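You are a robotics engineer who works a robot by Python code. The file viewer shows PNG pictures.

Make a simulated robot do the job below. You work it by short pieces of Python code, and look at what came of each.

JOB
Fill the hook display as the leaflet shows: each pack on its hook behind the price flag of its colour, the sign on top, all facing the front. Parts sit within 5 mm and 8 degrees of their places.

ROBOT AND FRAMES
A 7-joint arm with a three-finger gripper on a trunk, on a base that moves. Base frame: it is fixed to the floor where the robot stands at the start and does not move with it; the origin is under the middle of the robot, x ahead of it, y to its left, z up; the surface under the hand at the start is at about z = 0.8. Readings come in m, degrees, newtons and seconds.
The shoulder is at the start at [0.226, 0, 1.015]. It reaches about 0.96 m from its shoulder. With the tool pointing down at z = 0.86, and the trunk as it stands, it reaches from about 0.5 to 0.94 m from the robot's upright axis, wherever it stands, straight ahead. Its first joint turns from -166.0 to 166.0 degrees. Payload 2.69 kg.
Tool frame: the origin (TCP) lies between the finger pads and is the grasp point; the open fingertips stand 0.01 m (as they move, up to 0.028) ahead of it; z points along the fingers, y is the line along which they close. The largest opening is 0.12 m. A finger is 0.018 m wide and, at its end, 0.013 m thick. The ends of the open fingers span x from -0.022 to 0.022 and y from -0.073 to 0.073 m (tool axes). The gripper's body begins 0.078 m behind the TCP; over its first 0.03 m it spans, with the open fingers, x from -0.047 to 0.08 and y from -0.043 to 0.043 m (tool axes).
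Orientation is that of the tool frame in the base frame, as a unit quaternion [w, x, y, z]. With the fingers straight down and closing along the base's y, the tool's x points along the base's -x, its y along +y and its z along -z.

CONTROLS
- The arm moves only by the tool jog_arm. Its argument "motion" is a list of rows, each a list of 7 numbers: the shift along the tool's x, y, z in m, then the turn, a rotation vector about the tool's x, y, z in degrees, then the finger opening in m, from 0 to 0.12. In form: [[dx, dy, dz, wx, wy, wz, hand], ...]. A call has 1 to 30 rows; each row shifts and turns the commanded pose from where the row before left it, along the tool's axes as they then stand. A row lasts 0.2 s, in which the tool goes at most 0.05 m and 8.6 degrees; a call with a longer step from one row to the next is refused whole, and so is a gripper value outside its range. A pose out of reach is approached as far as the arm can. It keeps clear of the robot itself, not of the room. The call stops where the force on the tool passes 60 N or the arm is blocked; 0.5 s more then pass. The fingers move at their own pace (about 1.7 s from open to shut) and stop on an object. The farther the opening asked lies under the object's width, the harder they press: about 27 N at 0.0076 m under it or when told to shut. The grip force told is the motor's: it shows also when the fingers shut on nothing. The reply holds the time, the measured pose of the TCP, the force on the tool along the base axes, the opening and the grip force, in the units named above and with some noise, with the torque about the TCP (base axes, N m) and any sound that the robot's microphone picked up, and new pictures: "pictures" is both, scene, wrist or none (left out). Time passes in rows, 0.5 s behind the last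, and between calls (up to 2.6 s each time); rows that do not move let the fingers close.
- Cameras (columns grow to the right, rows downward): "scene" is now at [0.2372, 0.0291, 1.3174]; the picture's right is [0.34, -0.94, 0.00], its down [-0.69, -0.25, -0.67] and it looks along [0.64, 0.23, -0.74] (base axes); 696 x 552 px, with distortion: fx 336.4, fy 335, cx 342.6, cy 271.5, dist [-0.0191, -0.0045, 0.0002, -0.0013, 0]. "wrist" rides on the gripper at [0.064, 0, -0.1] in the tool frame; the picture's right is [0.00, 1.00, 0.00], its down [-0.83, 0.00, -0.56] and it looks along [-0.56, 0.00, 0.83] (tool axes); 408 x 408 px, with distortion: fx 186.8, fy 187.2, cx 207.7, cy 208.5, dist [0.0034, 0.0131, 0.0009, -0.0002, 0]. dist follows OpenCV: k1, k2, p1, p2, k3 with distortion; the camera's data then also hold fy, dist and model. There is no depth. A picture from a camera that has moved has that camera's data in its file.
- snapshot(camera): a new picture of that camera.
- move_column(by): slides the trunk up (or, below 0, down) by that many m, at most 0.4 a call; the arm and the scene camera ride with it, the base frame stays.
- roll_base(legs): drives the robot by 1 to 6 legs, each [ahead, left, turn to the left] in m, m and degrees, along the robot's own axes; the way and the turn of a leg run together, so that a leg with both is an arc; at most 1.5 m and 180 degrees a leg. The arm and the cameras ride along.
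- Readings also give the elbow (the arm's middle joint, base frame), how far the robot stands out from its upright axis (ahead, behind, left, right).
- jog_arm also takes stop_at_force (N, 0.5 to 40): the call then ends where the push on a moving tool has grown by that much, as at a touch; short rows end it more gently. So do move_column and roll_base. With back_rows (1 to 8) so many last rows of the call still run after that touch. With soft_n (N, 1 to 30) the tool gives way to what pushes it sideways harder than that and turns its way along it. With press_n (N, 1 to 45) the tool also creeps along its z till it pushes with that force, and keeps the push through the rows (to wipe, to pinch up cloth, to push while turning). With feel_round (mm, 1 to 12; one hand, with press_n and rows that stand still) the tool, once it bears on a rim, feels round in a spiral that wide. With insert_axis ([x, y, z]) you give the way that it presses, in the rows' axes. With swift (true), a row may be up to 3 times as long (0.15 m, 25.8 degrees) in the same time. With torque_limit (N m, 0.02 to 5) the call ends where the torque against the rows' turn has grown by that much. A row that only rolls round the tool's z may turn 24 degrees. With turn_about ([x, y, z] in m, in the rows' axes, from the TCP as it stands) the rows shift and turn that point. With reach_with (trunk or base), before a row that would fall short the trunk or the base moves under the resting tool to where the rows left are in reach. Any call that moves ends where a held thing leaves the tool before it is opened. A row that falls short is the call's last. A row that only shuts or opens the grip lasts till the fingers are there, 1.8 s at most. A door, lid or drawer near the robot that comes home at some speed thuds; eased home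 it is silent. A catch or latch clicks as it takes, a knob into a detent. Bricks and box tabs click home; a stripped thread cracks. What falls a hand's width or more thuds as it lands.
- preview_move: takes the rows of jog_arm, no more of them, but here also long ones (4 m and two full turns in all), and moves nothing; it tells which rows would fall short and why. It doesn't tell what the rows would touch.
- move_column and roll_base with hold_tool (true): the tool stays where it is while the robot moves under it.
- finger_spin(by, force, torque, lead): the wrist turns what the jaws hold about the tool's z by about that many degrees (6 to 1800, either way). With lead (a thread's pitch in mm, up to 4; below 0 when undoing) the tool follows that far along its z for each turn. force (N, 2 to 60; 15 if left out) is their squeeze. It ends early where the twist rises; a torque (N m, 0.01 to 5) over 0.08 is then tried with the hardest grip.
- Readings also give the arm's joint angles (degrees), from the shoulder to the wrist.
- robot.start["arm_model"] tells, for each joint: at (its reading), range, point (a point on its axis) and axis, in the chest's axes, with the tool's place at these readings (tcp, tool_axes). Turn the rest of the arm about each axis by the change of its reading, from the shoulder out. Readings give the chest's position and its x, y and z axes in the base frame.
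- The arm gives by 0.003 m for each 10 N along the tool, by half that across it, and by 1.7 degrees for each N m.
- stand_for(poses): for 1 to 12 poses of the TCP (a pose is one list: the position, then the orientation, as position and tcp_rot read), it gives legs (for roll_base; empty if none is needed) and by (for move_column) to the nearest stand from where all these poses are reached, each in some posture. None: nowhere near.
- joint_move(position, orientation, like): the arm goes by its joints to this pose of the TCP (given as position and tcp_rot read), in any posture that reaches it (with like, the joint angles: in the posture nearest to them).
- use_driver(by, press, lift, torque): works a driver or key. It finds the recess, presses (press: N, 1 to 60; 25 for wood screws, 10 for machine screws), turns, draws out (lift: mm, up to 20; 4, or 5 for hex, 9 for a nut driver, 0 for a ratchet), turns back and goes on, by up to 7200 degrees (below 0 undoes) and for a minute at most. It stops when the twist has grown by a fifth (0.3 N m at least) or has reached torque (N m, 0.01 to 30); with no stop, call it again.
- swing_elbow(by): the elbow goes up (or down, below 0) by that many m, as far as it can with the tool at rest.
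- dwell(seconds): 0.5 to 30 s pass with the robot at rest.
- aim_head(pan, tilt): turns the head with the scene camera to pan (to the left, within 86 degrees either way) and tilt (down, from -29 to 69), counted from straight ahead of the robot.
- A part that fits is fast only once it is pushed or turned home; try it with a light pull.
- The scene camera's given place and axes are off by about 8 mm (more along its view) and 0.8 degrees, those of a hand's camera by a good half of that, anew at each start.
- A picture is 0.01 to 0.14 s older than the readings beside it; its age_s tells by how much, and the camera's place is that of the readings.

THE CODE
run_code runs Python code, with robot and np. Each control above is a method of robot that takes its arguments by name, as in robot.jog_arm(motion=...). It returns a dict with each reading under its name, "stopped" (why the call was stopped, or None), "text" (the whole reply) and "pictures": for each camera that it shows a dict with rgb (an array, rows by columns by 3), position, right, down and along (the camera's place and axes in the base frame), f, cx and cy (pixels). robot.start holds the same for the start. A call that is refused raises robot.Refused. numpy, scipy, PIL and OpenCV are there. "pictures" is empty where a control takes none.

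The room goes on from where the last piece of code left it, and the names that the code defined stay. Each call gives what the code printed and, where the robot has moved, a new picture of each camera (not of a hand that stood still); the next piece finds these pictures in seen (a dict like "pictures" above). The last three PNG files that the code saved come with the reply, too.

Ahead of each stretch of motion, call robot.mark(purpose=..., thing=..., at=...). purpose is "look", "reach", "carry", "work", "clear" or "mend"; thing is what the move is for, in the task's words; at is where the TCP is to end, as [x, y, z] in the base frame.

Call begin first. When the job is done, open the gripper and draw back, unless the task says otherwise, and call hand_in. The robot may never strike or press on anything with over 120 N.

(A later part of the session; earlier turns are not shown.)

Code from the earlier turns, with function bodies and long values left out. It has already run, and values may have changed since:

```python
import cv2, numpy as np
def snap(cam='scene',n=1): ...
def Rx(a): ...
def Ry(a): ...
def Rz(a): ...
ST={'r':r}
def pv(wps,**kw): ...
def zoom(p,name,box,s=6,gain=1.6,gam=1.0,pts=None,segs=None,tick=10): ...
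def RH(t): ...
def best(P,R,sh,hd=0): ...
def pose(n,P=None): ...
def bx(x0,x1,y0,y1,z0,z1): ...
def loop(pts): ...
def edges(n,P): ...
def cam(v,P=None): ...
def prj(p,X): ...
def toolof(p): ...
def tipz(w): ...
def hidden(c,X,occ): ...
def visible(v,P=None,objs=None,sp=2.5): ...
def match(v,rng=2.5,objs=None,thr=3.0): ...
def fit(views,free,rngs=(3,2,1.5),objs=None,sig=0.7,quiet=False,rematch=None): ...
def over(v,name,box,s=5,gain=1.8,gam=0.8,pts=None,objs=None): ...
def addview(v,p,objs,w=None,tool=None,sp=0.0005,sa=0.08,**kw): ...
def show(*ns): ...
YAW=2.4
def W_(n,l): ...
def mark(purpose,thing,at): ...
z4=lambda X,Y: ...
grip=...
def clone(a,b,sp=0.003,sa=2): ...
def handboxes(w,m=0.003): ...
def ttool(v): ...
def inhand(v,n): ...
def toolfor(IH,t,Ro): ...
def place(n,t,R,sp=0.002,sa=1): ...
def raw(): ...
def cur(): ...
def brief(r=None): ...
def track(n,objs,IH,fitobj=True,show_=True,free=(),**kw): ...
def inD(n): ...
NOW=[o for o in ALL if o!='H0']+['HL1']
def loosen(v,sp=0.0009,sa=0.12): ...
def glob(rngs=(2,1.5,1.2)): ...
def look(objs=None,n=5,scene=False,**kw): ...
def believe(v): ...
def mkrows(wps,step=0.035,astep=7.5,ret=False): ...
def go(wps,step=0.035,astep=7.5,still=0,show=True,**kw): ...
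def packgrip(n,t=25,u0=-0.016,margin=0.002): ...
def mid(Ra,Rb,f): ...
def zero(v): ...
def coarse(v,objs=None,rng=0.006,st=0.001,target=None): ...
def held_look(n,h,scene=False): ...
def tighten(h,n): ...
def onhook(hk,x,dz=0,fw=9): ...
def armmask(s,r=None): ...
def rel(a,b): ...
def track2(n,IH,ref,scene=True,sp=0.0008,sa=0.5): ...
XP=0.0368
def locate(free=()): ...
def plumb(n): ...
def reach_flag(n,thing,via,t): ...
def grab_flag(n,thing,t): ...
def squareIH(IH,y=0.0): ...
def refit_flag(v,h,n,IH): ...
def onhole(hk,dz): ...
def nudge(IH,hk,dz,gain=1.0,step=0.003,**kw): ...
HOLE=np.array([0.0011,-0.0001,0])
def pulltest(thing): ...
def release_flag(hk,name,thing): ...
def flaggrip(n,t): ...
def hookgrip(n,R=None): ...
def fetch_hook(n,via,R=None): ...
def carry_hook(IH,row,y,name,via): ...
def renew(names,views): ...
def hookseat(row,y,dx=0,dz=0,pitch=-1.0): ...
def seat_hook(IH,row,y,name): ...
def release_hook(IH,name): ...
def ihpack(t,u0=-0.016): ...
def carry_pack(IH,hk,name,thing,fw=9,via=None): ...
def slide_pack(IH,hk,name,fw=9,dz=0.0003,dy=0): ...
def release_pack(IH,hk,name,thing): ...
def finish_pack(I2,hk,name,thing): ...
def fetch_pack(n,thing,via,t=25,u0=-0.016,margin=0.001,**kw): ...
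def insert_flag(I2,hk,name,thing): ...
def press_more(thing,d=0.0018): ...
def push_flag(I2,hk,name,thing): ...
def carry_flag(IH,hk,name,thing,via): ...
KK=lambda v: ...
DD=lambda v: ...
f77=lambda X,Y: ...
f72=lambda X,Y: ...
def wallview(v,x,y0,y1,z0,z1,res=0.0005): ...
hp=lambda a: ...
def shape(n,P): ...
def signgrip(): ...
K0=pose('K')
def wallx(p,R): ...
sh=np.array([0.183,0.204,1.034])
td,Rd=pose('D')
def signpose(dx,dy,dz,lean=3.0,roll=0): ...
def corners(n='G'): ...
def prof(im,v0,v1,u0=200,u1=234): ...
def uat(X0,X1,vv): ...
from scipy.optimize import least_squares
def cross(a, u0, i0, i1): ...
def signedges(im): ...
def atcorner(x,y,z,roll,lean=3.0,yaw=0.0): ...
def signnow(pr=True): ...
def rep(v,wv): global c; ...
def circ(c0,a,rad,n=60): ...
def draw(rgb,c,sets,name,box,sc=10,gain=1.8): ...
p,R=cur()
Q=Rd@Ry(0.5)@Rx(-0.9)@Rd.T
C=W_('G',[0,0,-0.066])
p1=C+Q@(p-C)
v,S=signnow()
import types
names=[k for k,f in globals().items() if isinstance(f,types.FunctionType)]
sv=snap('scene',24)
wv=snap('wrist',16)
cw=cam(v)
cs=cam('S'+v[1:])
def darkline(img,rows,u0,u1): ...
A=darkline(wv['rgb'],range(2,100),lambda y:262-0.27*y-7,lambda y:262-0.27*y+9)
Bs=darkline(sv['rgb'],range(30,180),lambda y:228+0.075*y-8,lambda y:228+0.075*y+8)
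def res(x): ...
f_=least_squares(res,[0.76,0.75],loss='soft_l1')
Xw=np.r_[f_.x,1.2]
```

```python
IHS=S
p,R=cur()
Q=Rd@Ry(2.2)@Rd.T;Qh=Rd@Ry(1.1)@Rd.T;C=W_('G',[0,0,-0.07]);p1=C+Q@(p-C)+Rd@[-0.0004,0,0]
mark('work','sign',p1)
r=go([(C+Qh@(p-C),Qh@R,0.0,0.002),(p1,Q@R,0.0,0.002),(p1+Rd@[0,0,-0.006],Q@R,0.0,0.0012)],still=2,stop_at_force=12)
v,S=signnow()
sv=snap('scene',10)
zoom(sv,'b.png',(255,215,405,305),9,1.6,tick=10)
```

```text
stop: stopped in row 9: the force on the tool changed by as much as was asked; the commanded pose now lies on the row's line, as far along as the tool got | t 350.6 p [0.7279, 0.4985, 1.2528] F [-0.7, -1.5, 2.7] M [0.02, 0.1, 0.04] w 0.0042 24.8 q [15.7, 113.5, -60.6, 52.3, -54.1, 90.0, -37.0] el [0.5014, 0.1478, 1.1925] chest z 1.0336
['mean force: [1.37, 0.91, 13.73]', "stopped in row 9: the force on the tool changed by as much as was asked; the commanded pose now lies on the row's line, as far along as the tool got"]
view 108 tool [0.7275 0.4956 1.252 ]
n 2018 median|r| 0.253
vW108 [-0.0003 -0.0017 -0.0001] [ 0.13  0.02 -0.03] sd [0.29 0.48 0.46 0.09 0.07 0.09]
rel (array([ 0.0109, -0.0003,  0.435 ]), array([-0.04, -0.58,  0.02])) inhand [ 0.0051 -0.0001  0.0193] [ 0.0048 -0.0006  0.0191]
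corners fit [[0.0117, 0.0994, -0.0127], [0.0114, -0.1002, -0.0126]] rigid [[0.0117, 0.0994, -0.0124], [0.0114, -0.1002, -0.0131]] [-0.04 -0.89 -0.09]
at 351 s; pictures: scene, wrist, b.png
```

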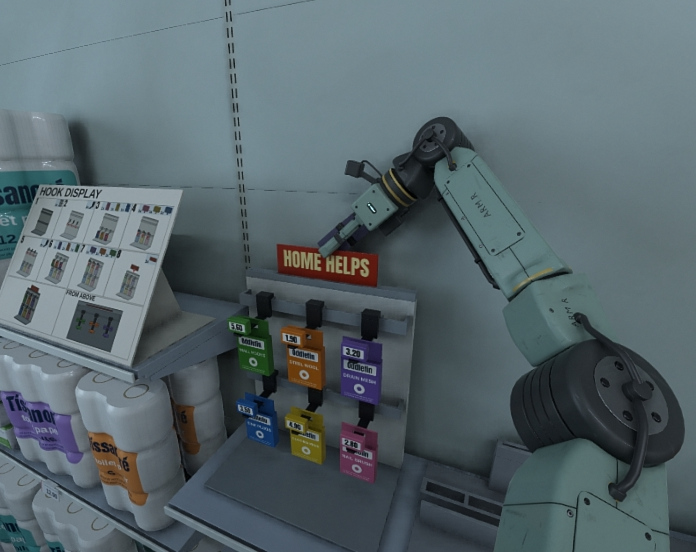

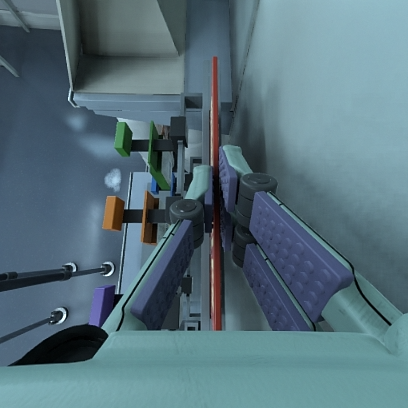

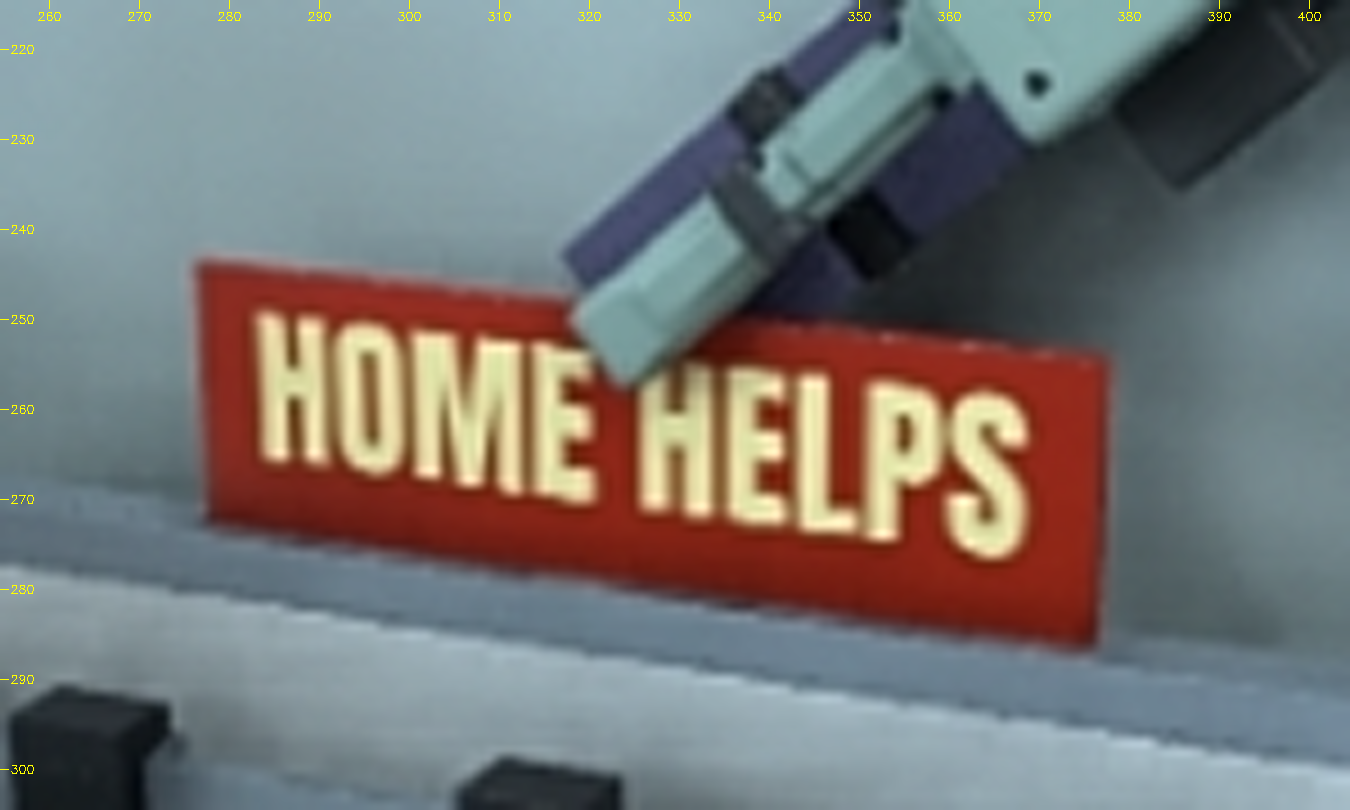

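```python
IHS=S
p,R=cur();pseat=p.copy()
mark('work','sign',p+[0,0,0.004])
r=go([(p+[0,0,0.004],None,0.0,0.002)],still=4)
v,S=signnow()
```

```text
stop: None | t 351.9 p [0.7261, 0.4972, 1.2543] F [-0.2, 0.3, -0.4] M [-0.01, 0.06, 0.01] w 0.0042 24.5 q [15.4, 113.9, -60.6, 51.6, -54.1, 90.5, -37.1] el [0.4985, 0.1491, 1.1952] chest z 1.0337
['mean force: [-0.44, -0.04, -0.63]']
view 109 tool [0.7259 0.498  1.255 ]
n 1966 median|r| 0.256
vW109 [ 0.0012 -0.0004  0.0003] [ 0.04  0.06 -0.01] sd [0.33 0.5  0.48 0.1  0.08 0.09]
rel (array([ 0.0106, -0.    ,  0.4381]), array([-0.29, -0.47, -0.22])) inhand [ 0.0052 -0.0005  0.0181] [ 0.0051 -0.0006  0.0193]
corners fit [[0.0117, 0.0994, -0.0101], [0.0115, -0.1002, -0.0091]] rigid [[0.0117, 0.1004, -0.0106], [0.0115, -0.0992, -0.0102]] [-0.29 -0.88 -0.05]
at 352 s; pictures: scene, wrist
```

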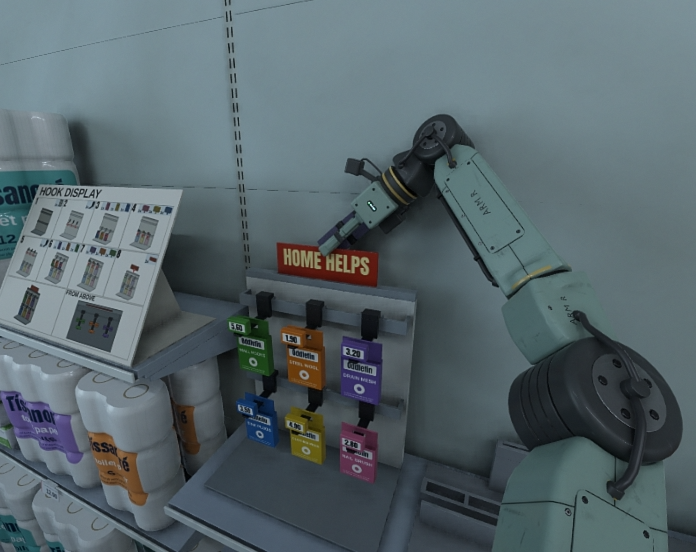

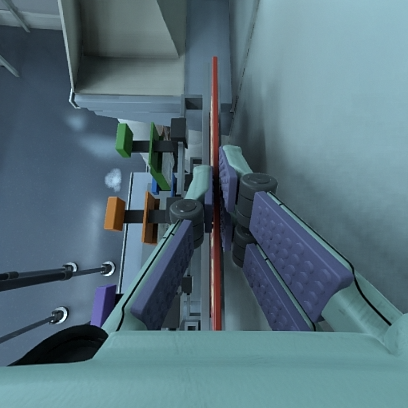

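```python
p,R=cur()
mark('work','sign',pseat)
go([(p+[0,0,0.006],None,0.0,0.003)],show=False)
r=go([(p+Rd@[0.0008,0.0005,-0.002],None,0.0,0.003),(p+Rd@[0.0008,0.0005,-0.012],None,0.0,0.002)],still=2,stop_at_force=24)
print(r['text'])
v,S=signnow()
sv=snap('scene',10)
zoom(sv,'b.png',(255,215,405,305),9,1.6,tick=10)
```

```text
stop: None | t 354.8 p [0.7252, 0.4976, 1.2517] F [-0.9, 1.6, 16.2] M [0.17, -0.01, 0.04] w 0.0042 24.5 q [16.2, 112.9, -60.4, 53.3, -54.1, 89.1, -37.0] el [0.5021, 0.1458, 1.1898] chest z 1.0333
['mean force: [-0.39, 1.93, 15.48]']
t: 354.8
position: [0.7252, 0.4976, 1.2517]
tcp_rot: [-0.29, 0.63, 0.659, 0.292]
wrist_force: [-0.9, 1.6, 16.2]
mean force: [-0.39, 1.93, 15.48]
moment: [0.17, -0.01, 0.04]
gripper_width: 0.0042
finger_force: 24.5
joint angles: [16.2, 112.9, -60.4, 53.3, -54.1, 89.1, -37.0]
elbow: [0.5021, 0.1458, 1.1898]
joints allow a turn about the tool's z of: [210.0, -140.0]
trunk travel left (down, up): [-0.611, 0.002]
robot x, y, heading: [-0.0431, 0.2034, 0.4]
stands out: [0.826, 0.306, 0.325, 0.306]
chest position: [0.0789, 0.2047, 1.0333]
chest axes: [[1.0, 0.0053, 0.0014], [-0.0053, 1.0, 0.0003], [-0.0014, -0.0003, 1.0]]
head pan, tilt: [24.0, 17.1]
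view 110 tool [0.7262 0.4972 1.2519]
n 2002 median|r| 0.261
vW110 [ 0.0005 -0.0013  0.0008] [ 0.14  0.05 -0.07] sd [0.32 0.49 0.46 0.09 0.07 0.09]
rel (array([0.0102, 0.0007, 0.4348]), array([ 0.09, -1.09,  0.04])) inhand [ 0.0051 -0.0004  0.0185] [ 0.0051 -0.0006  0.0193]
corners fit [[0.0113, 0.1006, -0.0127], [0.012, -0.099, -0.013]] rigid [[0.0113, 0.1019, -0.012], [0.012, -0.0976, -0.0146]] [ 0.09 -1.32  0.21]
at 355 s; pictures: scene, wrist, b.png
```

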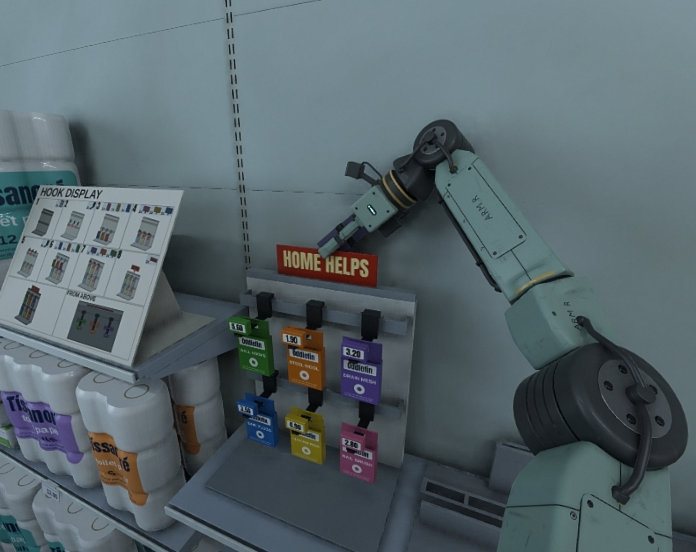

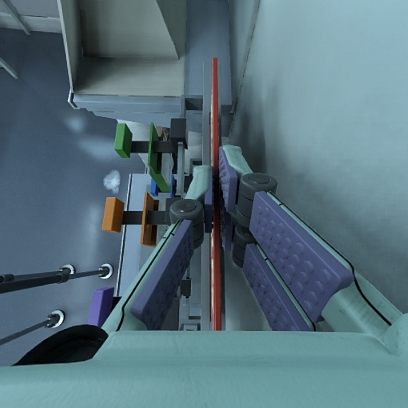

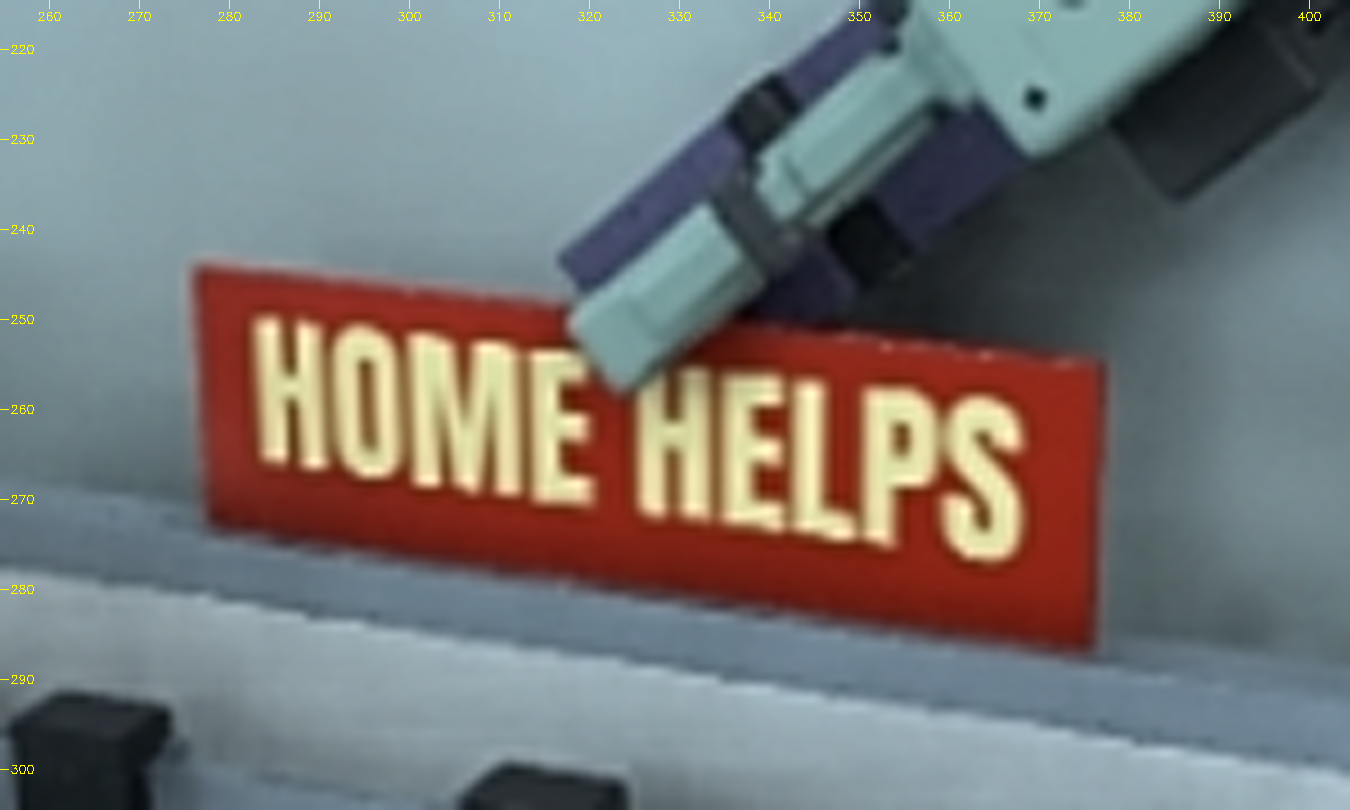

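```python
p,R=cur()
r=go([(p+Rd@[0.0005,0,-0.007],None,0.0,0.0015)],stop_at_force=7)
v,S=signnow()
```

```text
stop: stopped in row 4: the force on the tool changed by as much as was asked; the commanded pose now lies on the row's line, as far along as the tool got | t 356.2 p [0.7258, 0.497, 1.2518] F [-2.0, 0.7, 1.7] M [0.22, 0.19, -0.05] w 0.0045 24.9 q [16.3, 112.7, -60.1, 53.5, -54.0, 89.0, -37.0] el [0.5026, 0.1435, 1.1876] chest z 1.034
["stopped in row 4: the force on the tool changed by as much as was asked; the commanded pose now lies on the row's line, as far along as the tool got"]
view 111 tool [0.7268 0.4971 1.2519]
n 1990 median|r| 0.25
vW111 [ 0.0005 -0.001   0.0005] [ 0.1   0.02 -0.04] sd [0.33 0.49 0.46 0.1  0.08 0.09]
rel (array([0.0108, 0.0003, 0.435 ]), array([ 0.14, -0.77, -0.07])) inhand [ 0.0051 -0.0004  0.0187] [ 0.0051 -0.0006  0.0193]
corners fit [[0.0118, 0.1003, -0.0125], [0.0124, -0.0993, -0.0129]] rigid [[0.0118, 0.102, -0.011], [0.0124, -0.0976, -0.0151]] [ 0.13 -1.23  0.17]
at 356 s; pictures: scene, wrist
```

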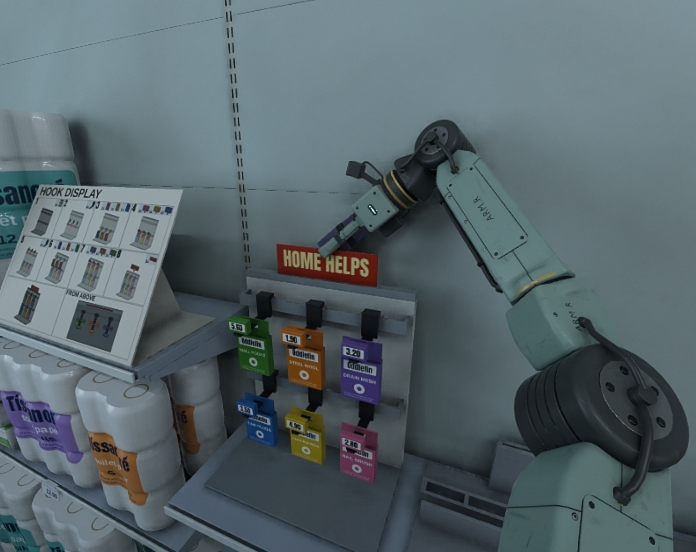

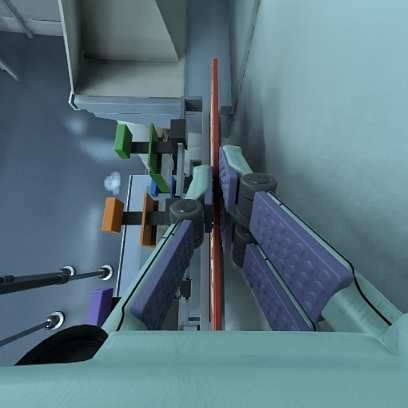

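```python
p,R=cur()
Pe=np.array([0.64,0.30,1.29]);Re=Rz(YAW)@Ry(-10)@Rz(-YAW)@R
wps=[(p+Rd@[0.0005,-0.02,0.04],R,0.018,0.01),(p+Rd@[-0.02,-0.06,0.055],mid(R,Re,0.25),0.03,0.02),(Pe,Re,0.08,0.03)]
for a in wps: print(best(a[0],a[1],sh)[0])
pv(wps)
mark('clear','sign',Pe)
grip(0.018,1)
r=go(wps,still=2)
```

```text
13.027990106653334
13.180677206157142
17.920571457156896
every row is in reach
stop: None | t 356.8 p [0.7266, 0.4973, 1.2511] F [0.5, 0.2, 0.6] M [-0.01, -0.02, 0.0] w 0.0178 0.0 q [15.9, 113.2, -60.6, 52.8, -54.2, 89.9, -37.1] el [0.5037, 0.1457, 1.1902] chest z 1.0341
['mean force: [-0.54, 0.62, 0.76]']
stop: None | t 360.2 p [0.6367, 0.3015, 1.293] F [0.1, 0.1, 0.7] M [0.0, 0.0, -0.01] w 0.0799 0.1 q [46.8, 108.8, -43.1, 77.9, -48.5, 94.7, -37.6] el [0.4287, -0.0214, 1.1731] chest z 1.0341
['mean force: [-0.74, -0.15, 0.01]']
at 360 s; pictures: scene, wrist
```

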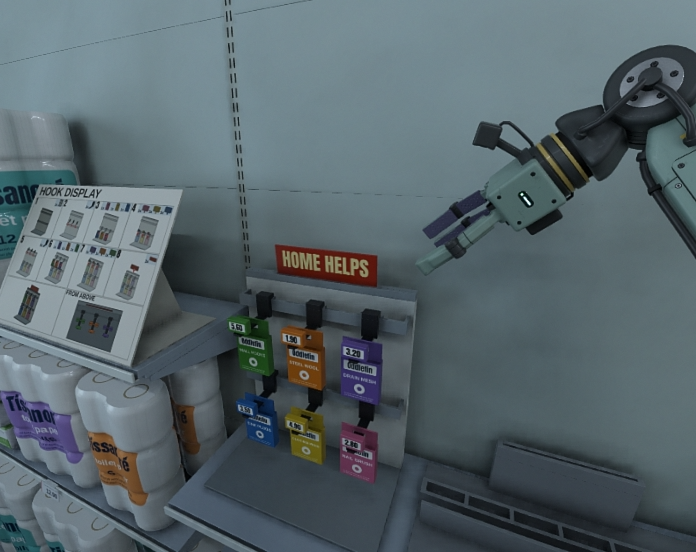

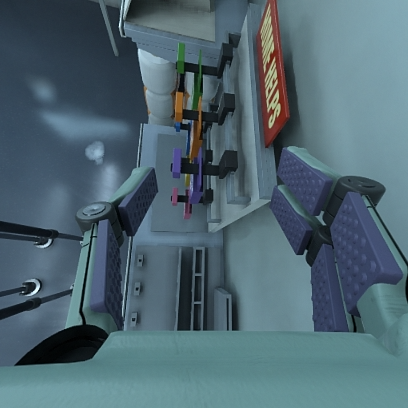

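```python
place('G',W_('D',[0.0105,0,0.435]),Rd,0.003,3)
NOW.append('G')
old={n:pose(n) for n in NOW}
v=look(NOW,n=12,scene=True);s='S'+v[1:];armmask(s)
coarse(v,None,0.004)
fit([v,s],['v'+v+'.','v'+s+'.'],rngs=(2,1.5,1.5))
parts=[n for n in NOW if n not in('D','K')]
for n in parts: place(n,*pose(n),0.003,3)
fit([v,s],['v'+v+'.','v'+s+'.']+[n+'.' for n in parts],rngs=(2,1.5,1.2))
np.set_printoptions(precision=4,suppress=True)
print('G',inD('G'))
for row,suf in(('L','n'),('U','')):
    for i in(1,2,3):
        h='H%s%d%s'%(row,i,suf);pk='P'+h[1:];fl='F'+h[1:]
        print(h,inD(h),'moved',np.round((pose(h)[0]-old[h][0])*1000,1))
        print('   ',pk,inD(pk),rel(pk,h)[0],'moved',np.round((pose(pk)[0]-old[pk][0])*1000,1))
        print('   ',fl,inD(fl),rel(fl,h)[0]-HOLE,'moved',np.round((pose(fl)[0]-old[fl][0])*1000,1))
print(XP)
zoom(snap('scene',20),'a.png',(200,230,440,500),5,1.8,tick=20)
zoom(snap('wrist',20),'b.png',(150,0,310,240),6,1.3,tick=20)
over(v,'c.png',(150,0,310,240),6,1.3)
```

```text
view 112 tool [0.6369 0.3012 1.2925]
n 2684 median|r| 0.247
n 2717 median|r| 0.174
G (array([ 0.0054, -0.0002,  0.4346]), array([-0.02, -4.5 , -0.11]))
HL1n (array([-0.1114,  0.1048,  0.1351]), array([ 0.4 , -2.56, -0.55])) moved [-1.   0.   0.1]
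    PL1n (array([-0.0714,  0.1061,  0.1309]), array([ 0.22, -1.61, -0.54])) [ 0.0397  0.0016 -0.006 ] moved [ 1.4  1.3 -1.5]
    FL1n (array([-0.1096,  0.1046,  0.1371]), array([-0.56, -1.47,  0.14])) [ 0.0008 -0.      0.0019] moved [-0.1  0.   0.4]
HL2n (array([-0.1101,  0.0006,  0.1341]), array([ 0.3, -2.3, -0.2])) moved [ 0.3  0.6 -1. ]
    PL2n (array([-0.0732, -0.0004,  0.1328]), array([ 0.29, -2.13,  0.51])) [ 0.0368 -0.0009 -0.0028] moved [-0.1  0.1  0. ]
    FL2n (array([-0.1098,  0.0001,  0.1365]), array([-0.13, -1.08, -0.5 ])) [-0.0007 -0.0004  0.0024] moved [ 0.  -0.  -0.1]
HL3n (array([-0.1105, -0.1044,  0.1344]), array([ 0.17, -2.57,  0.02])) moved [-0.   0.2 -0.4]
    PL3n (array([-0.0746, -0.1043,  0.1323]), array([ 0.73, -2.93, -0.64])) [ 0.0357  0.0001 -0.0038] moved [-0.  -0.3 -0.2]
    FL3n (array([-0.1092, -0.1047,  0.1364]), array([-0.93, -1.44, -0.18])) [ 0.0002 -0.0002  0.0019] moved [ 0.5 -0.1 -0. ]
HU1 (array([-0.1103,  0.1043,  0.3057]), array([ 0.03, -1.19,  0.43])) moved [ 0.3 -1.1  0. ]
    PU1 (array([-0.0736,  0.105 ,  0.3023]), array([ 1.38, -3.13, -0.07])) [ 0.0367  0.0004 -0.0042] moved [ 0.3 -0.8 -0.2]
    FU1 (array([-0.1094,  0.1047,  0.3071]), array([ 0.35, -0.86, -0.79])) [-0.0002  0.0005  0.0013] moved [ 0.  -0.6  1.3]
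HU2 (array([-0.1101, -0.0002,  0.3045]), array([ 0.4 , -1.95, -0.11])) moved [ 0.3  0.3 -0.9]
    PU2 (array([-0.0732, -0.0017,  0.3026]), array([-0.1 , -1.02,  0.22])) [ 0.0368 -0.0014 -0.0032] moved [ 0.2 -0.1  0. ]
    FU2 (array([-0.1097, -0.0009,  0.3072]), array([ 0.33, -1.81, -0.49])) [-0.0006 -0.0005  0.0026] moved [-0.4 -0.2  1.7]
HU3 (array([-0.1101, -0.1044,  0.3046]), array([-0.13, -2.08, -0.15])) moved [ 0.2  0.  -0.8]
    PU3 (array([-0.0721, -0.1035,  0.3025]), array([ 0.19, -1.52,  0.09])) [ 0.0379  0.001  -0.0035] moved [ 0.1 -0.2 -0. ]
    FU3 (array([-0.1088, -0.1048,  0.3068]), array([-0.05, -2.94, -1.05])) [ 0.0003 -0.0003  0.0021] moved [ 0.4 -0.2  1.4]
0.0368
at 360 s; pictures: a.png, b.png, c.png
```

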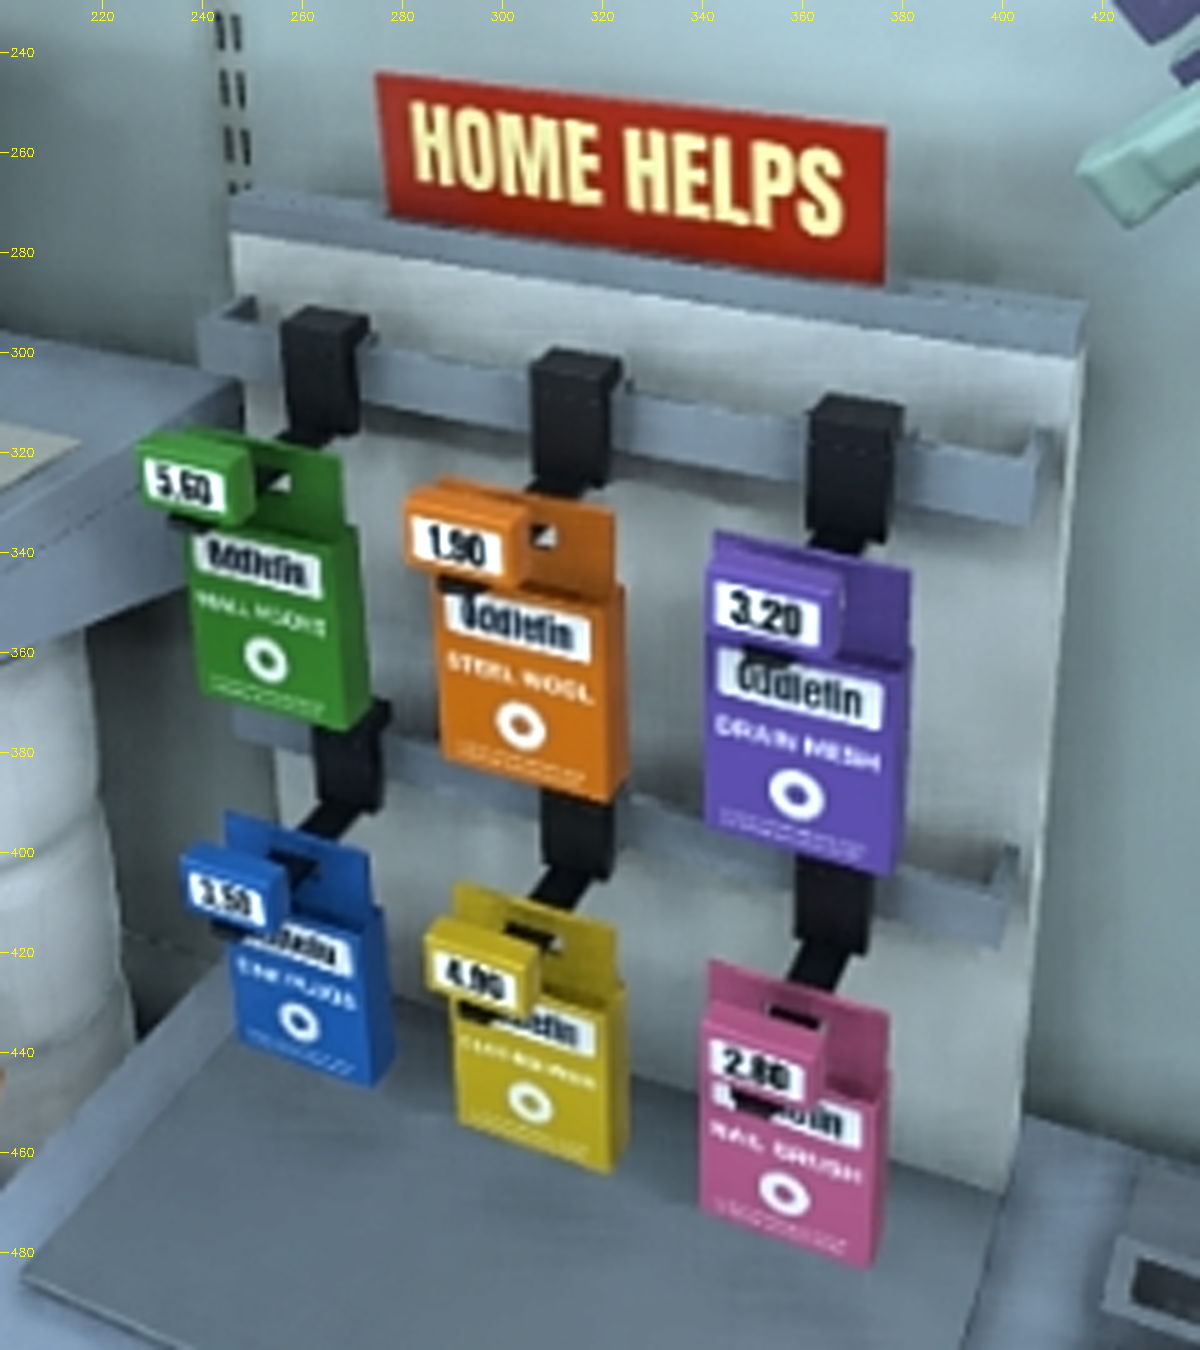

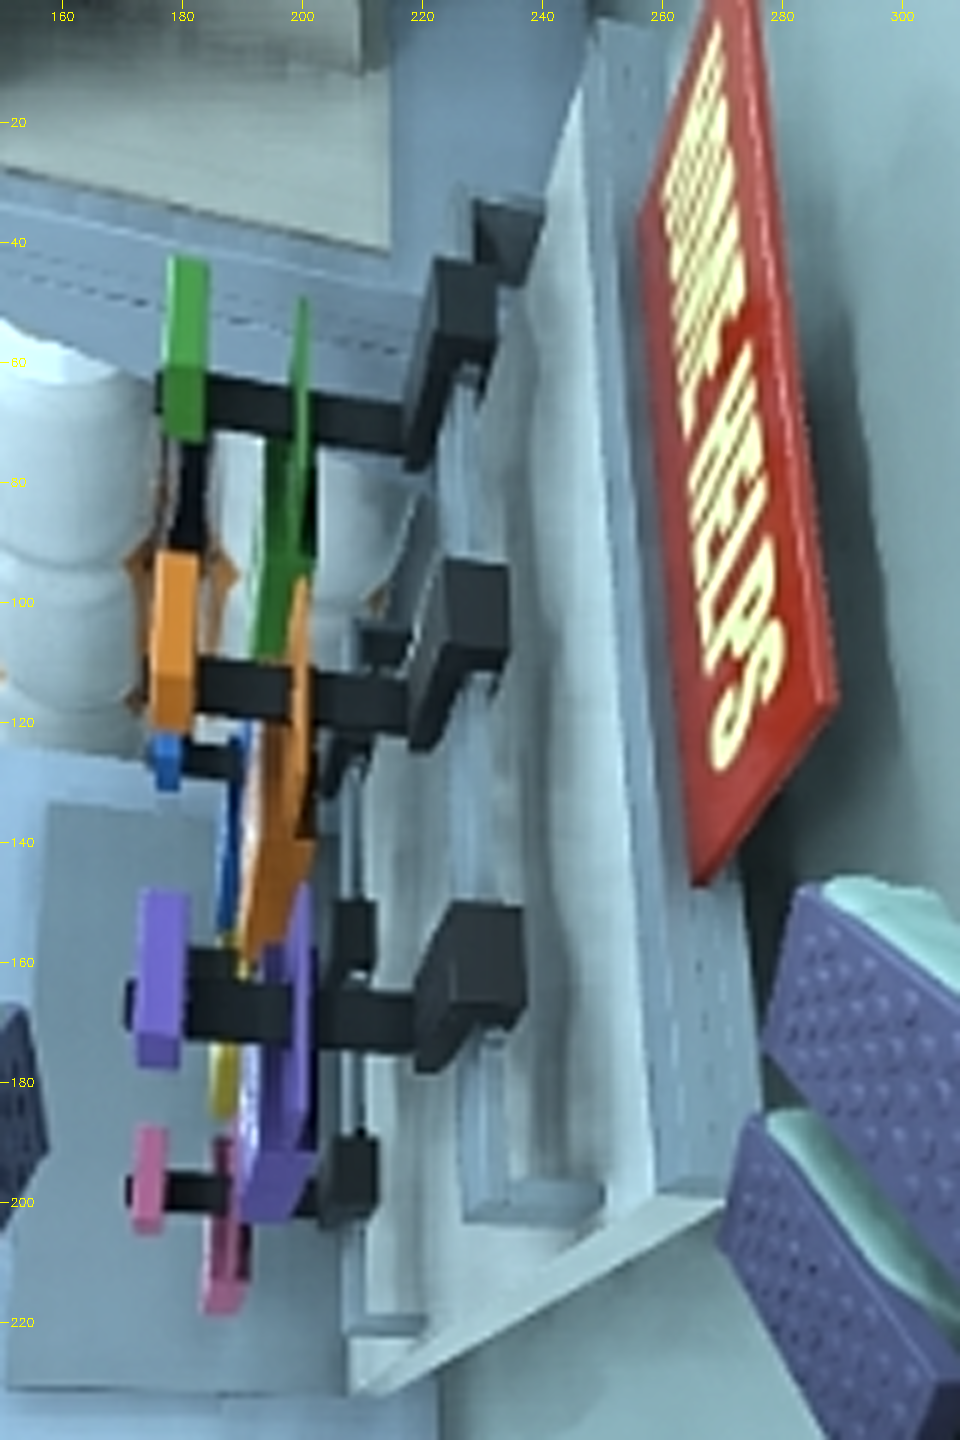

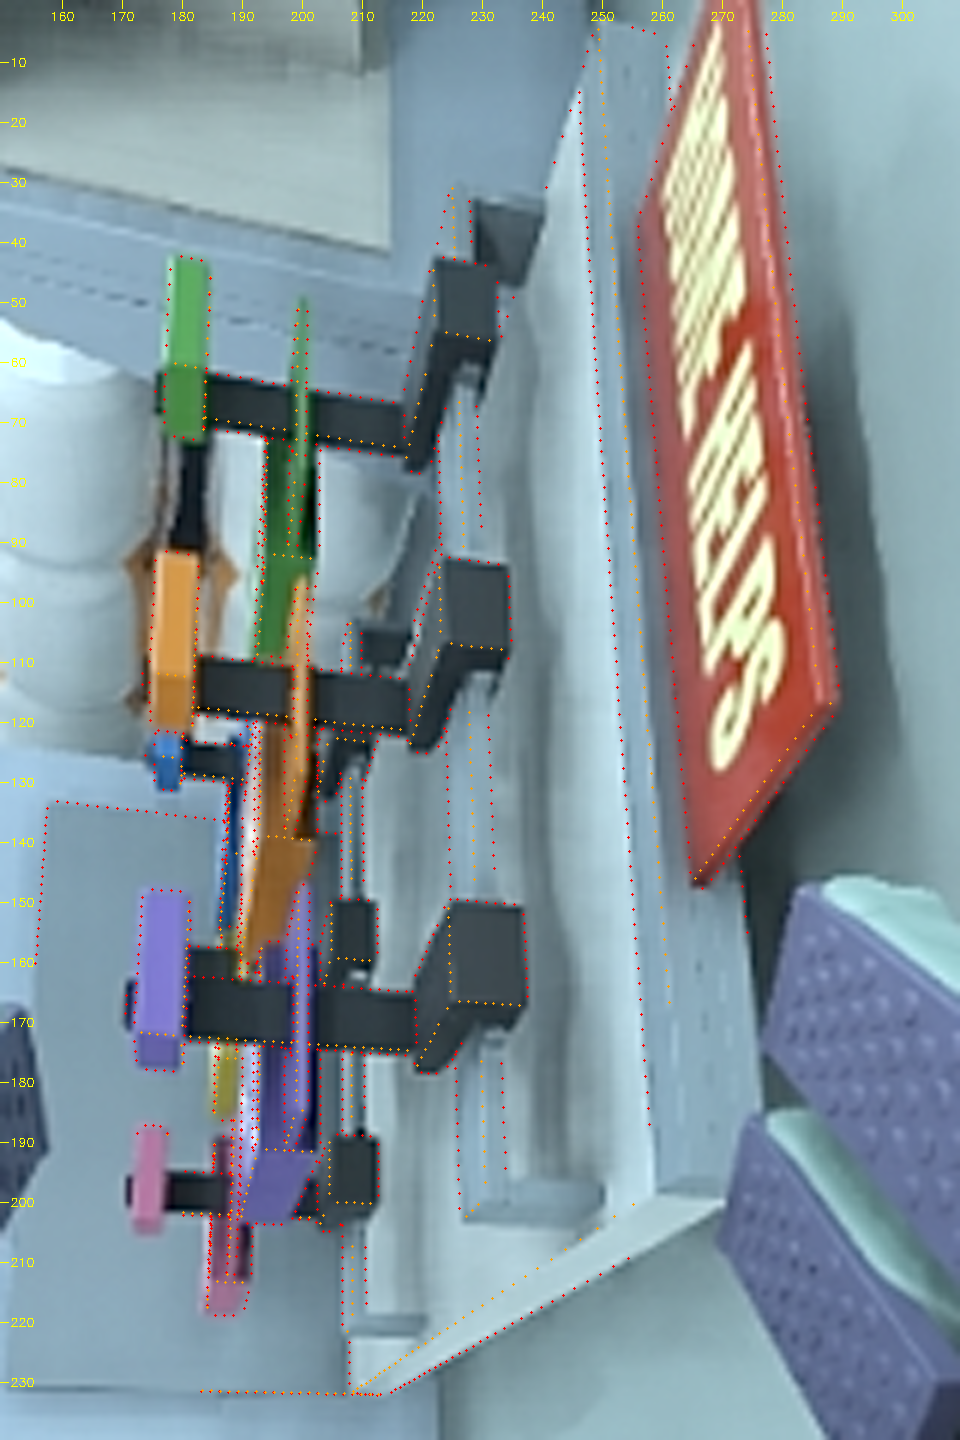

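Request:
hand_in()

```text
Handed in.
```

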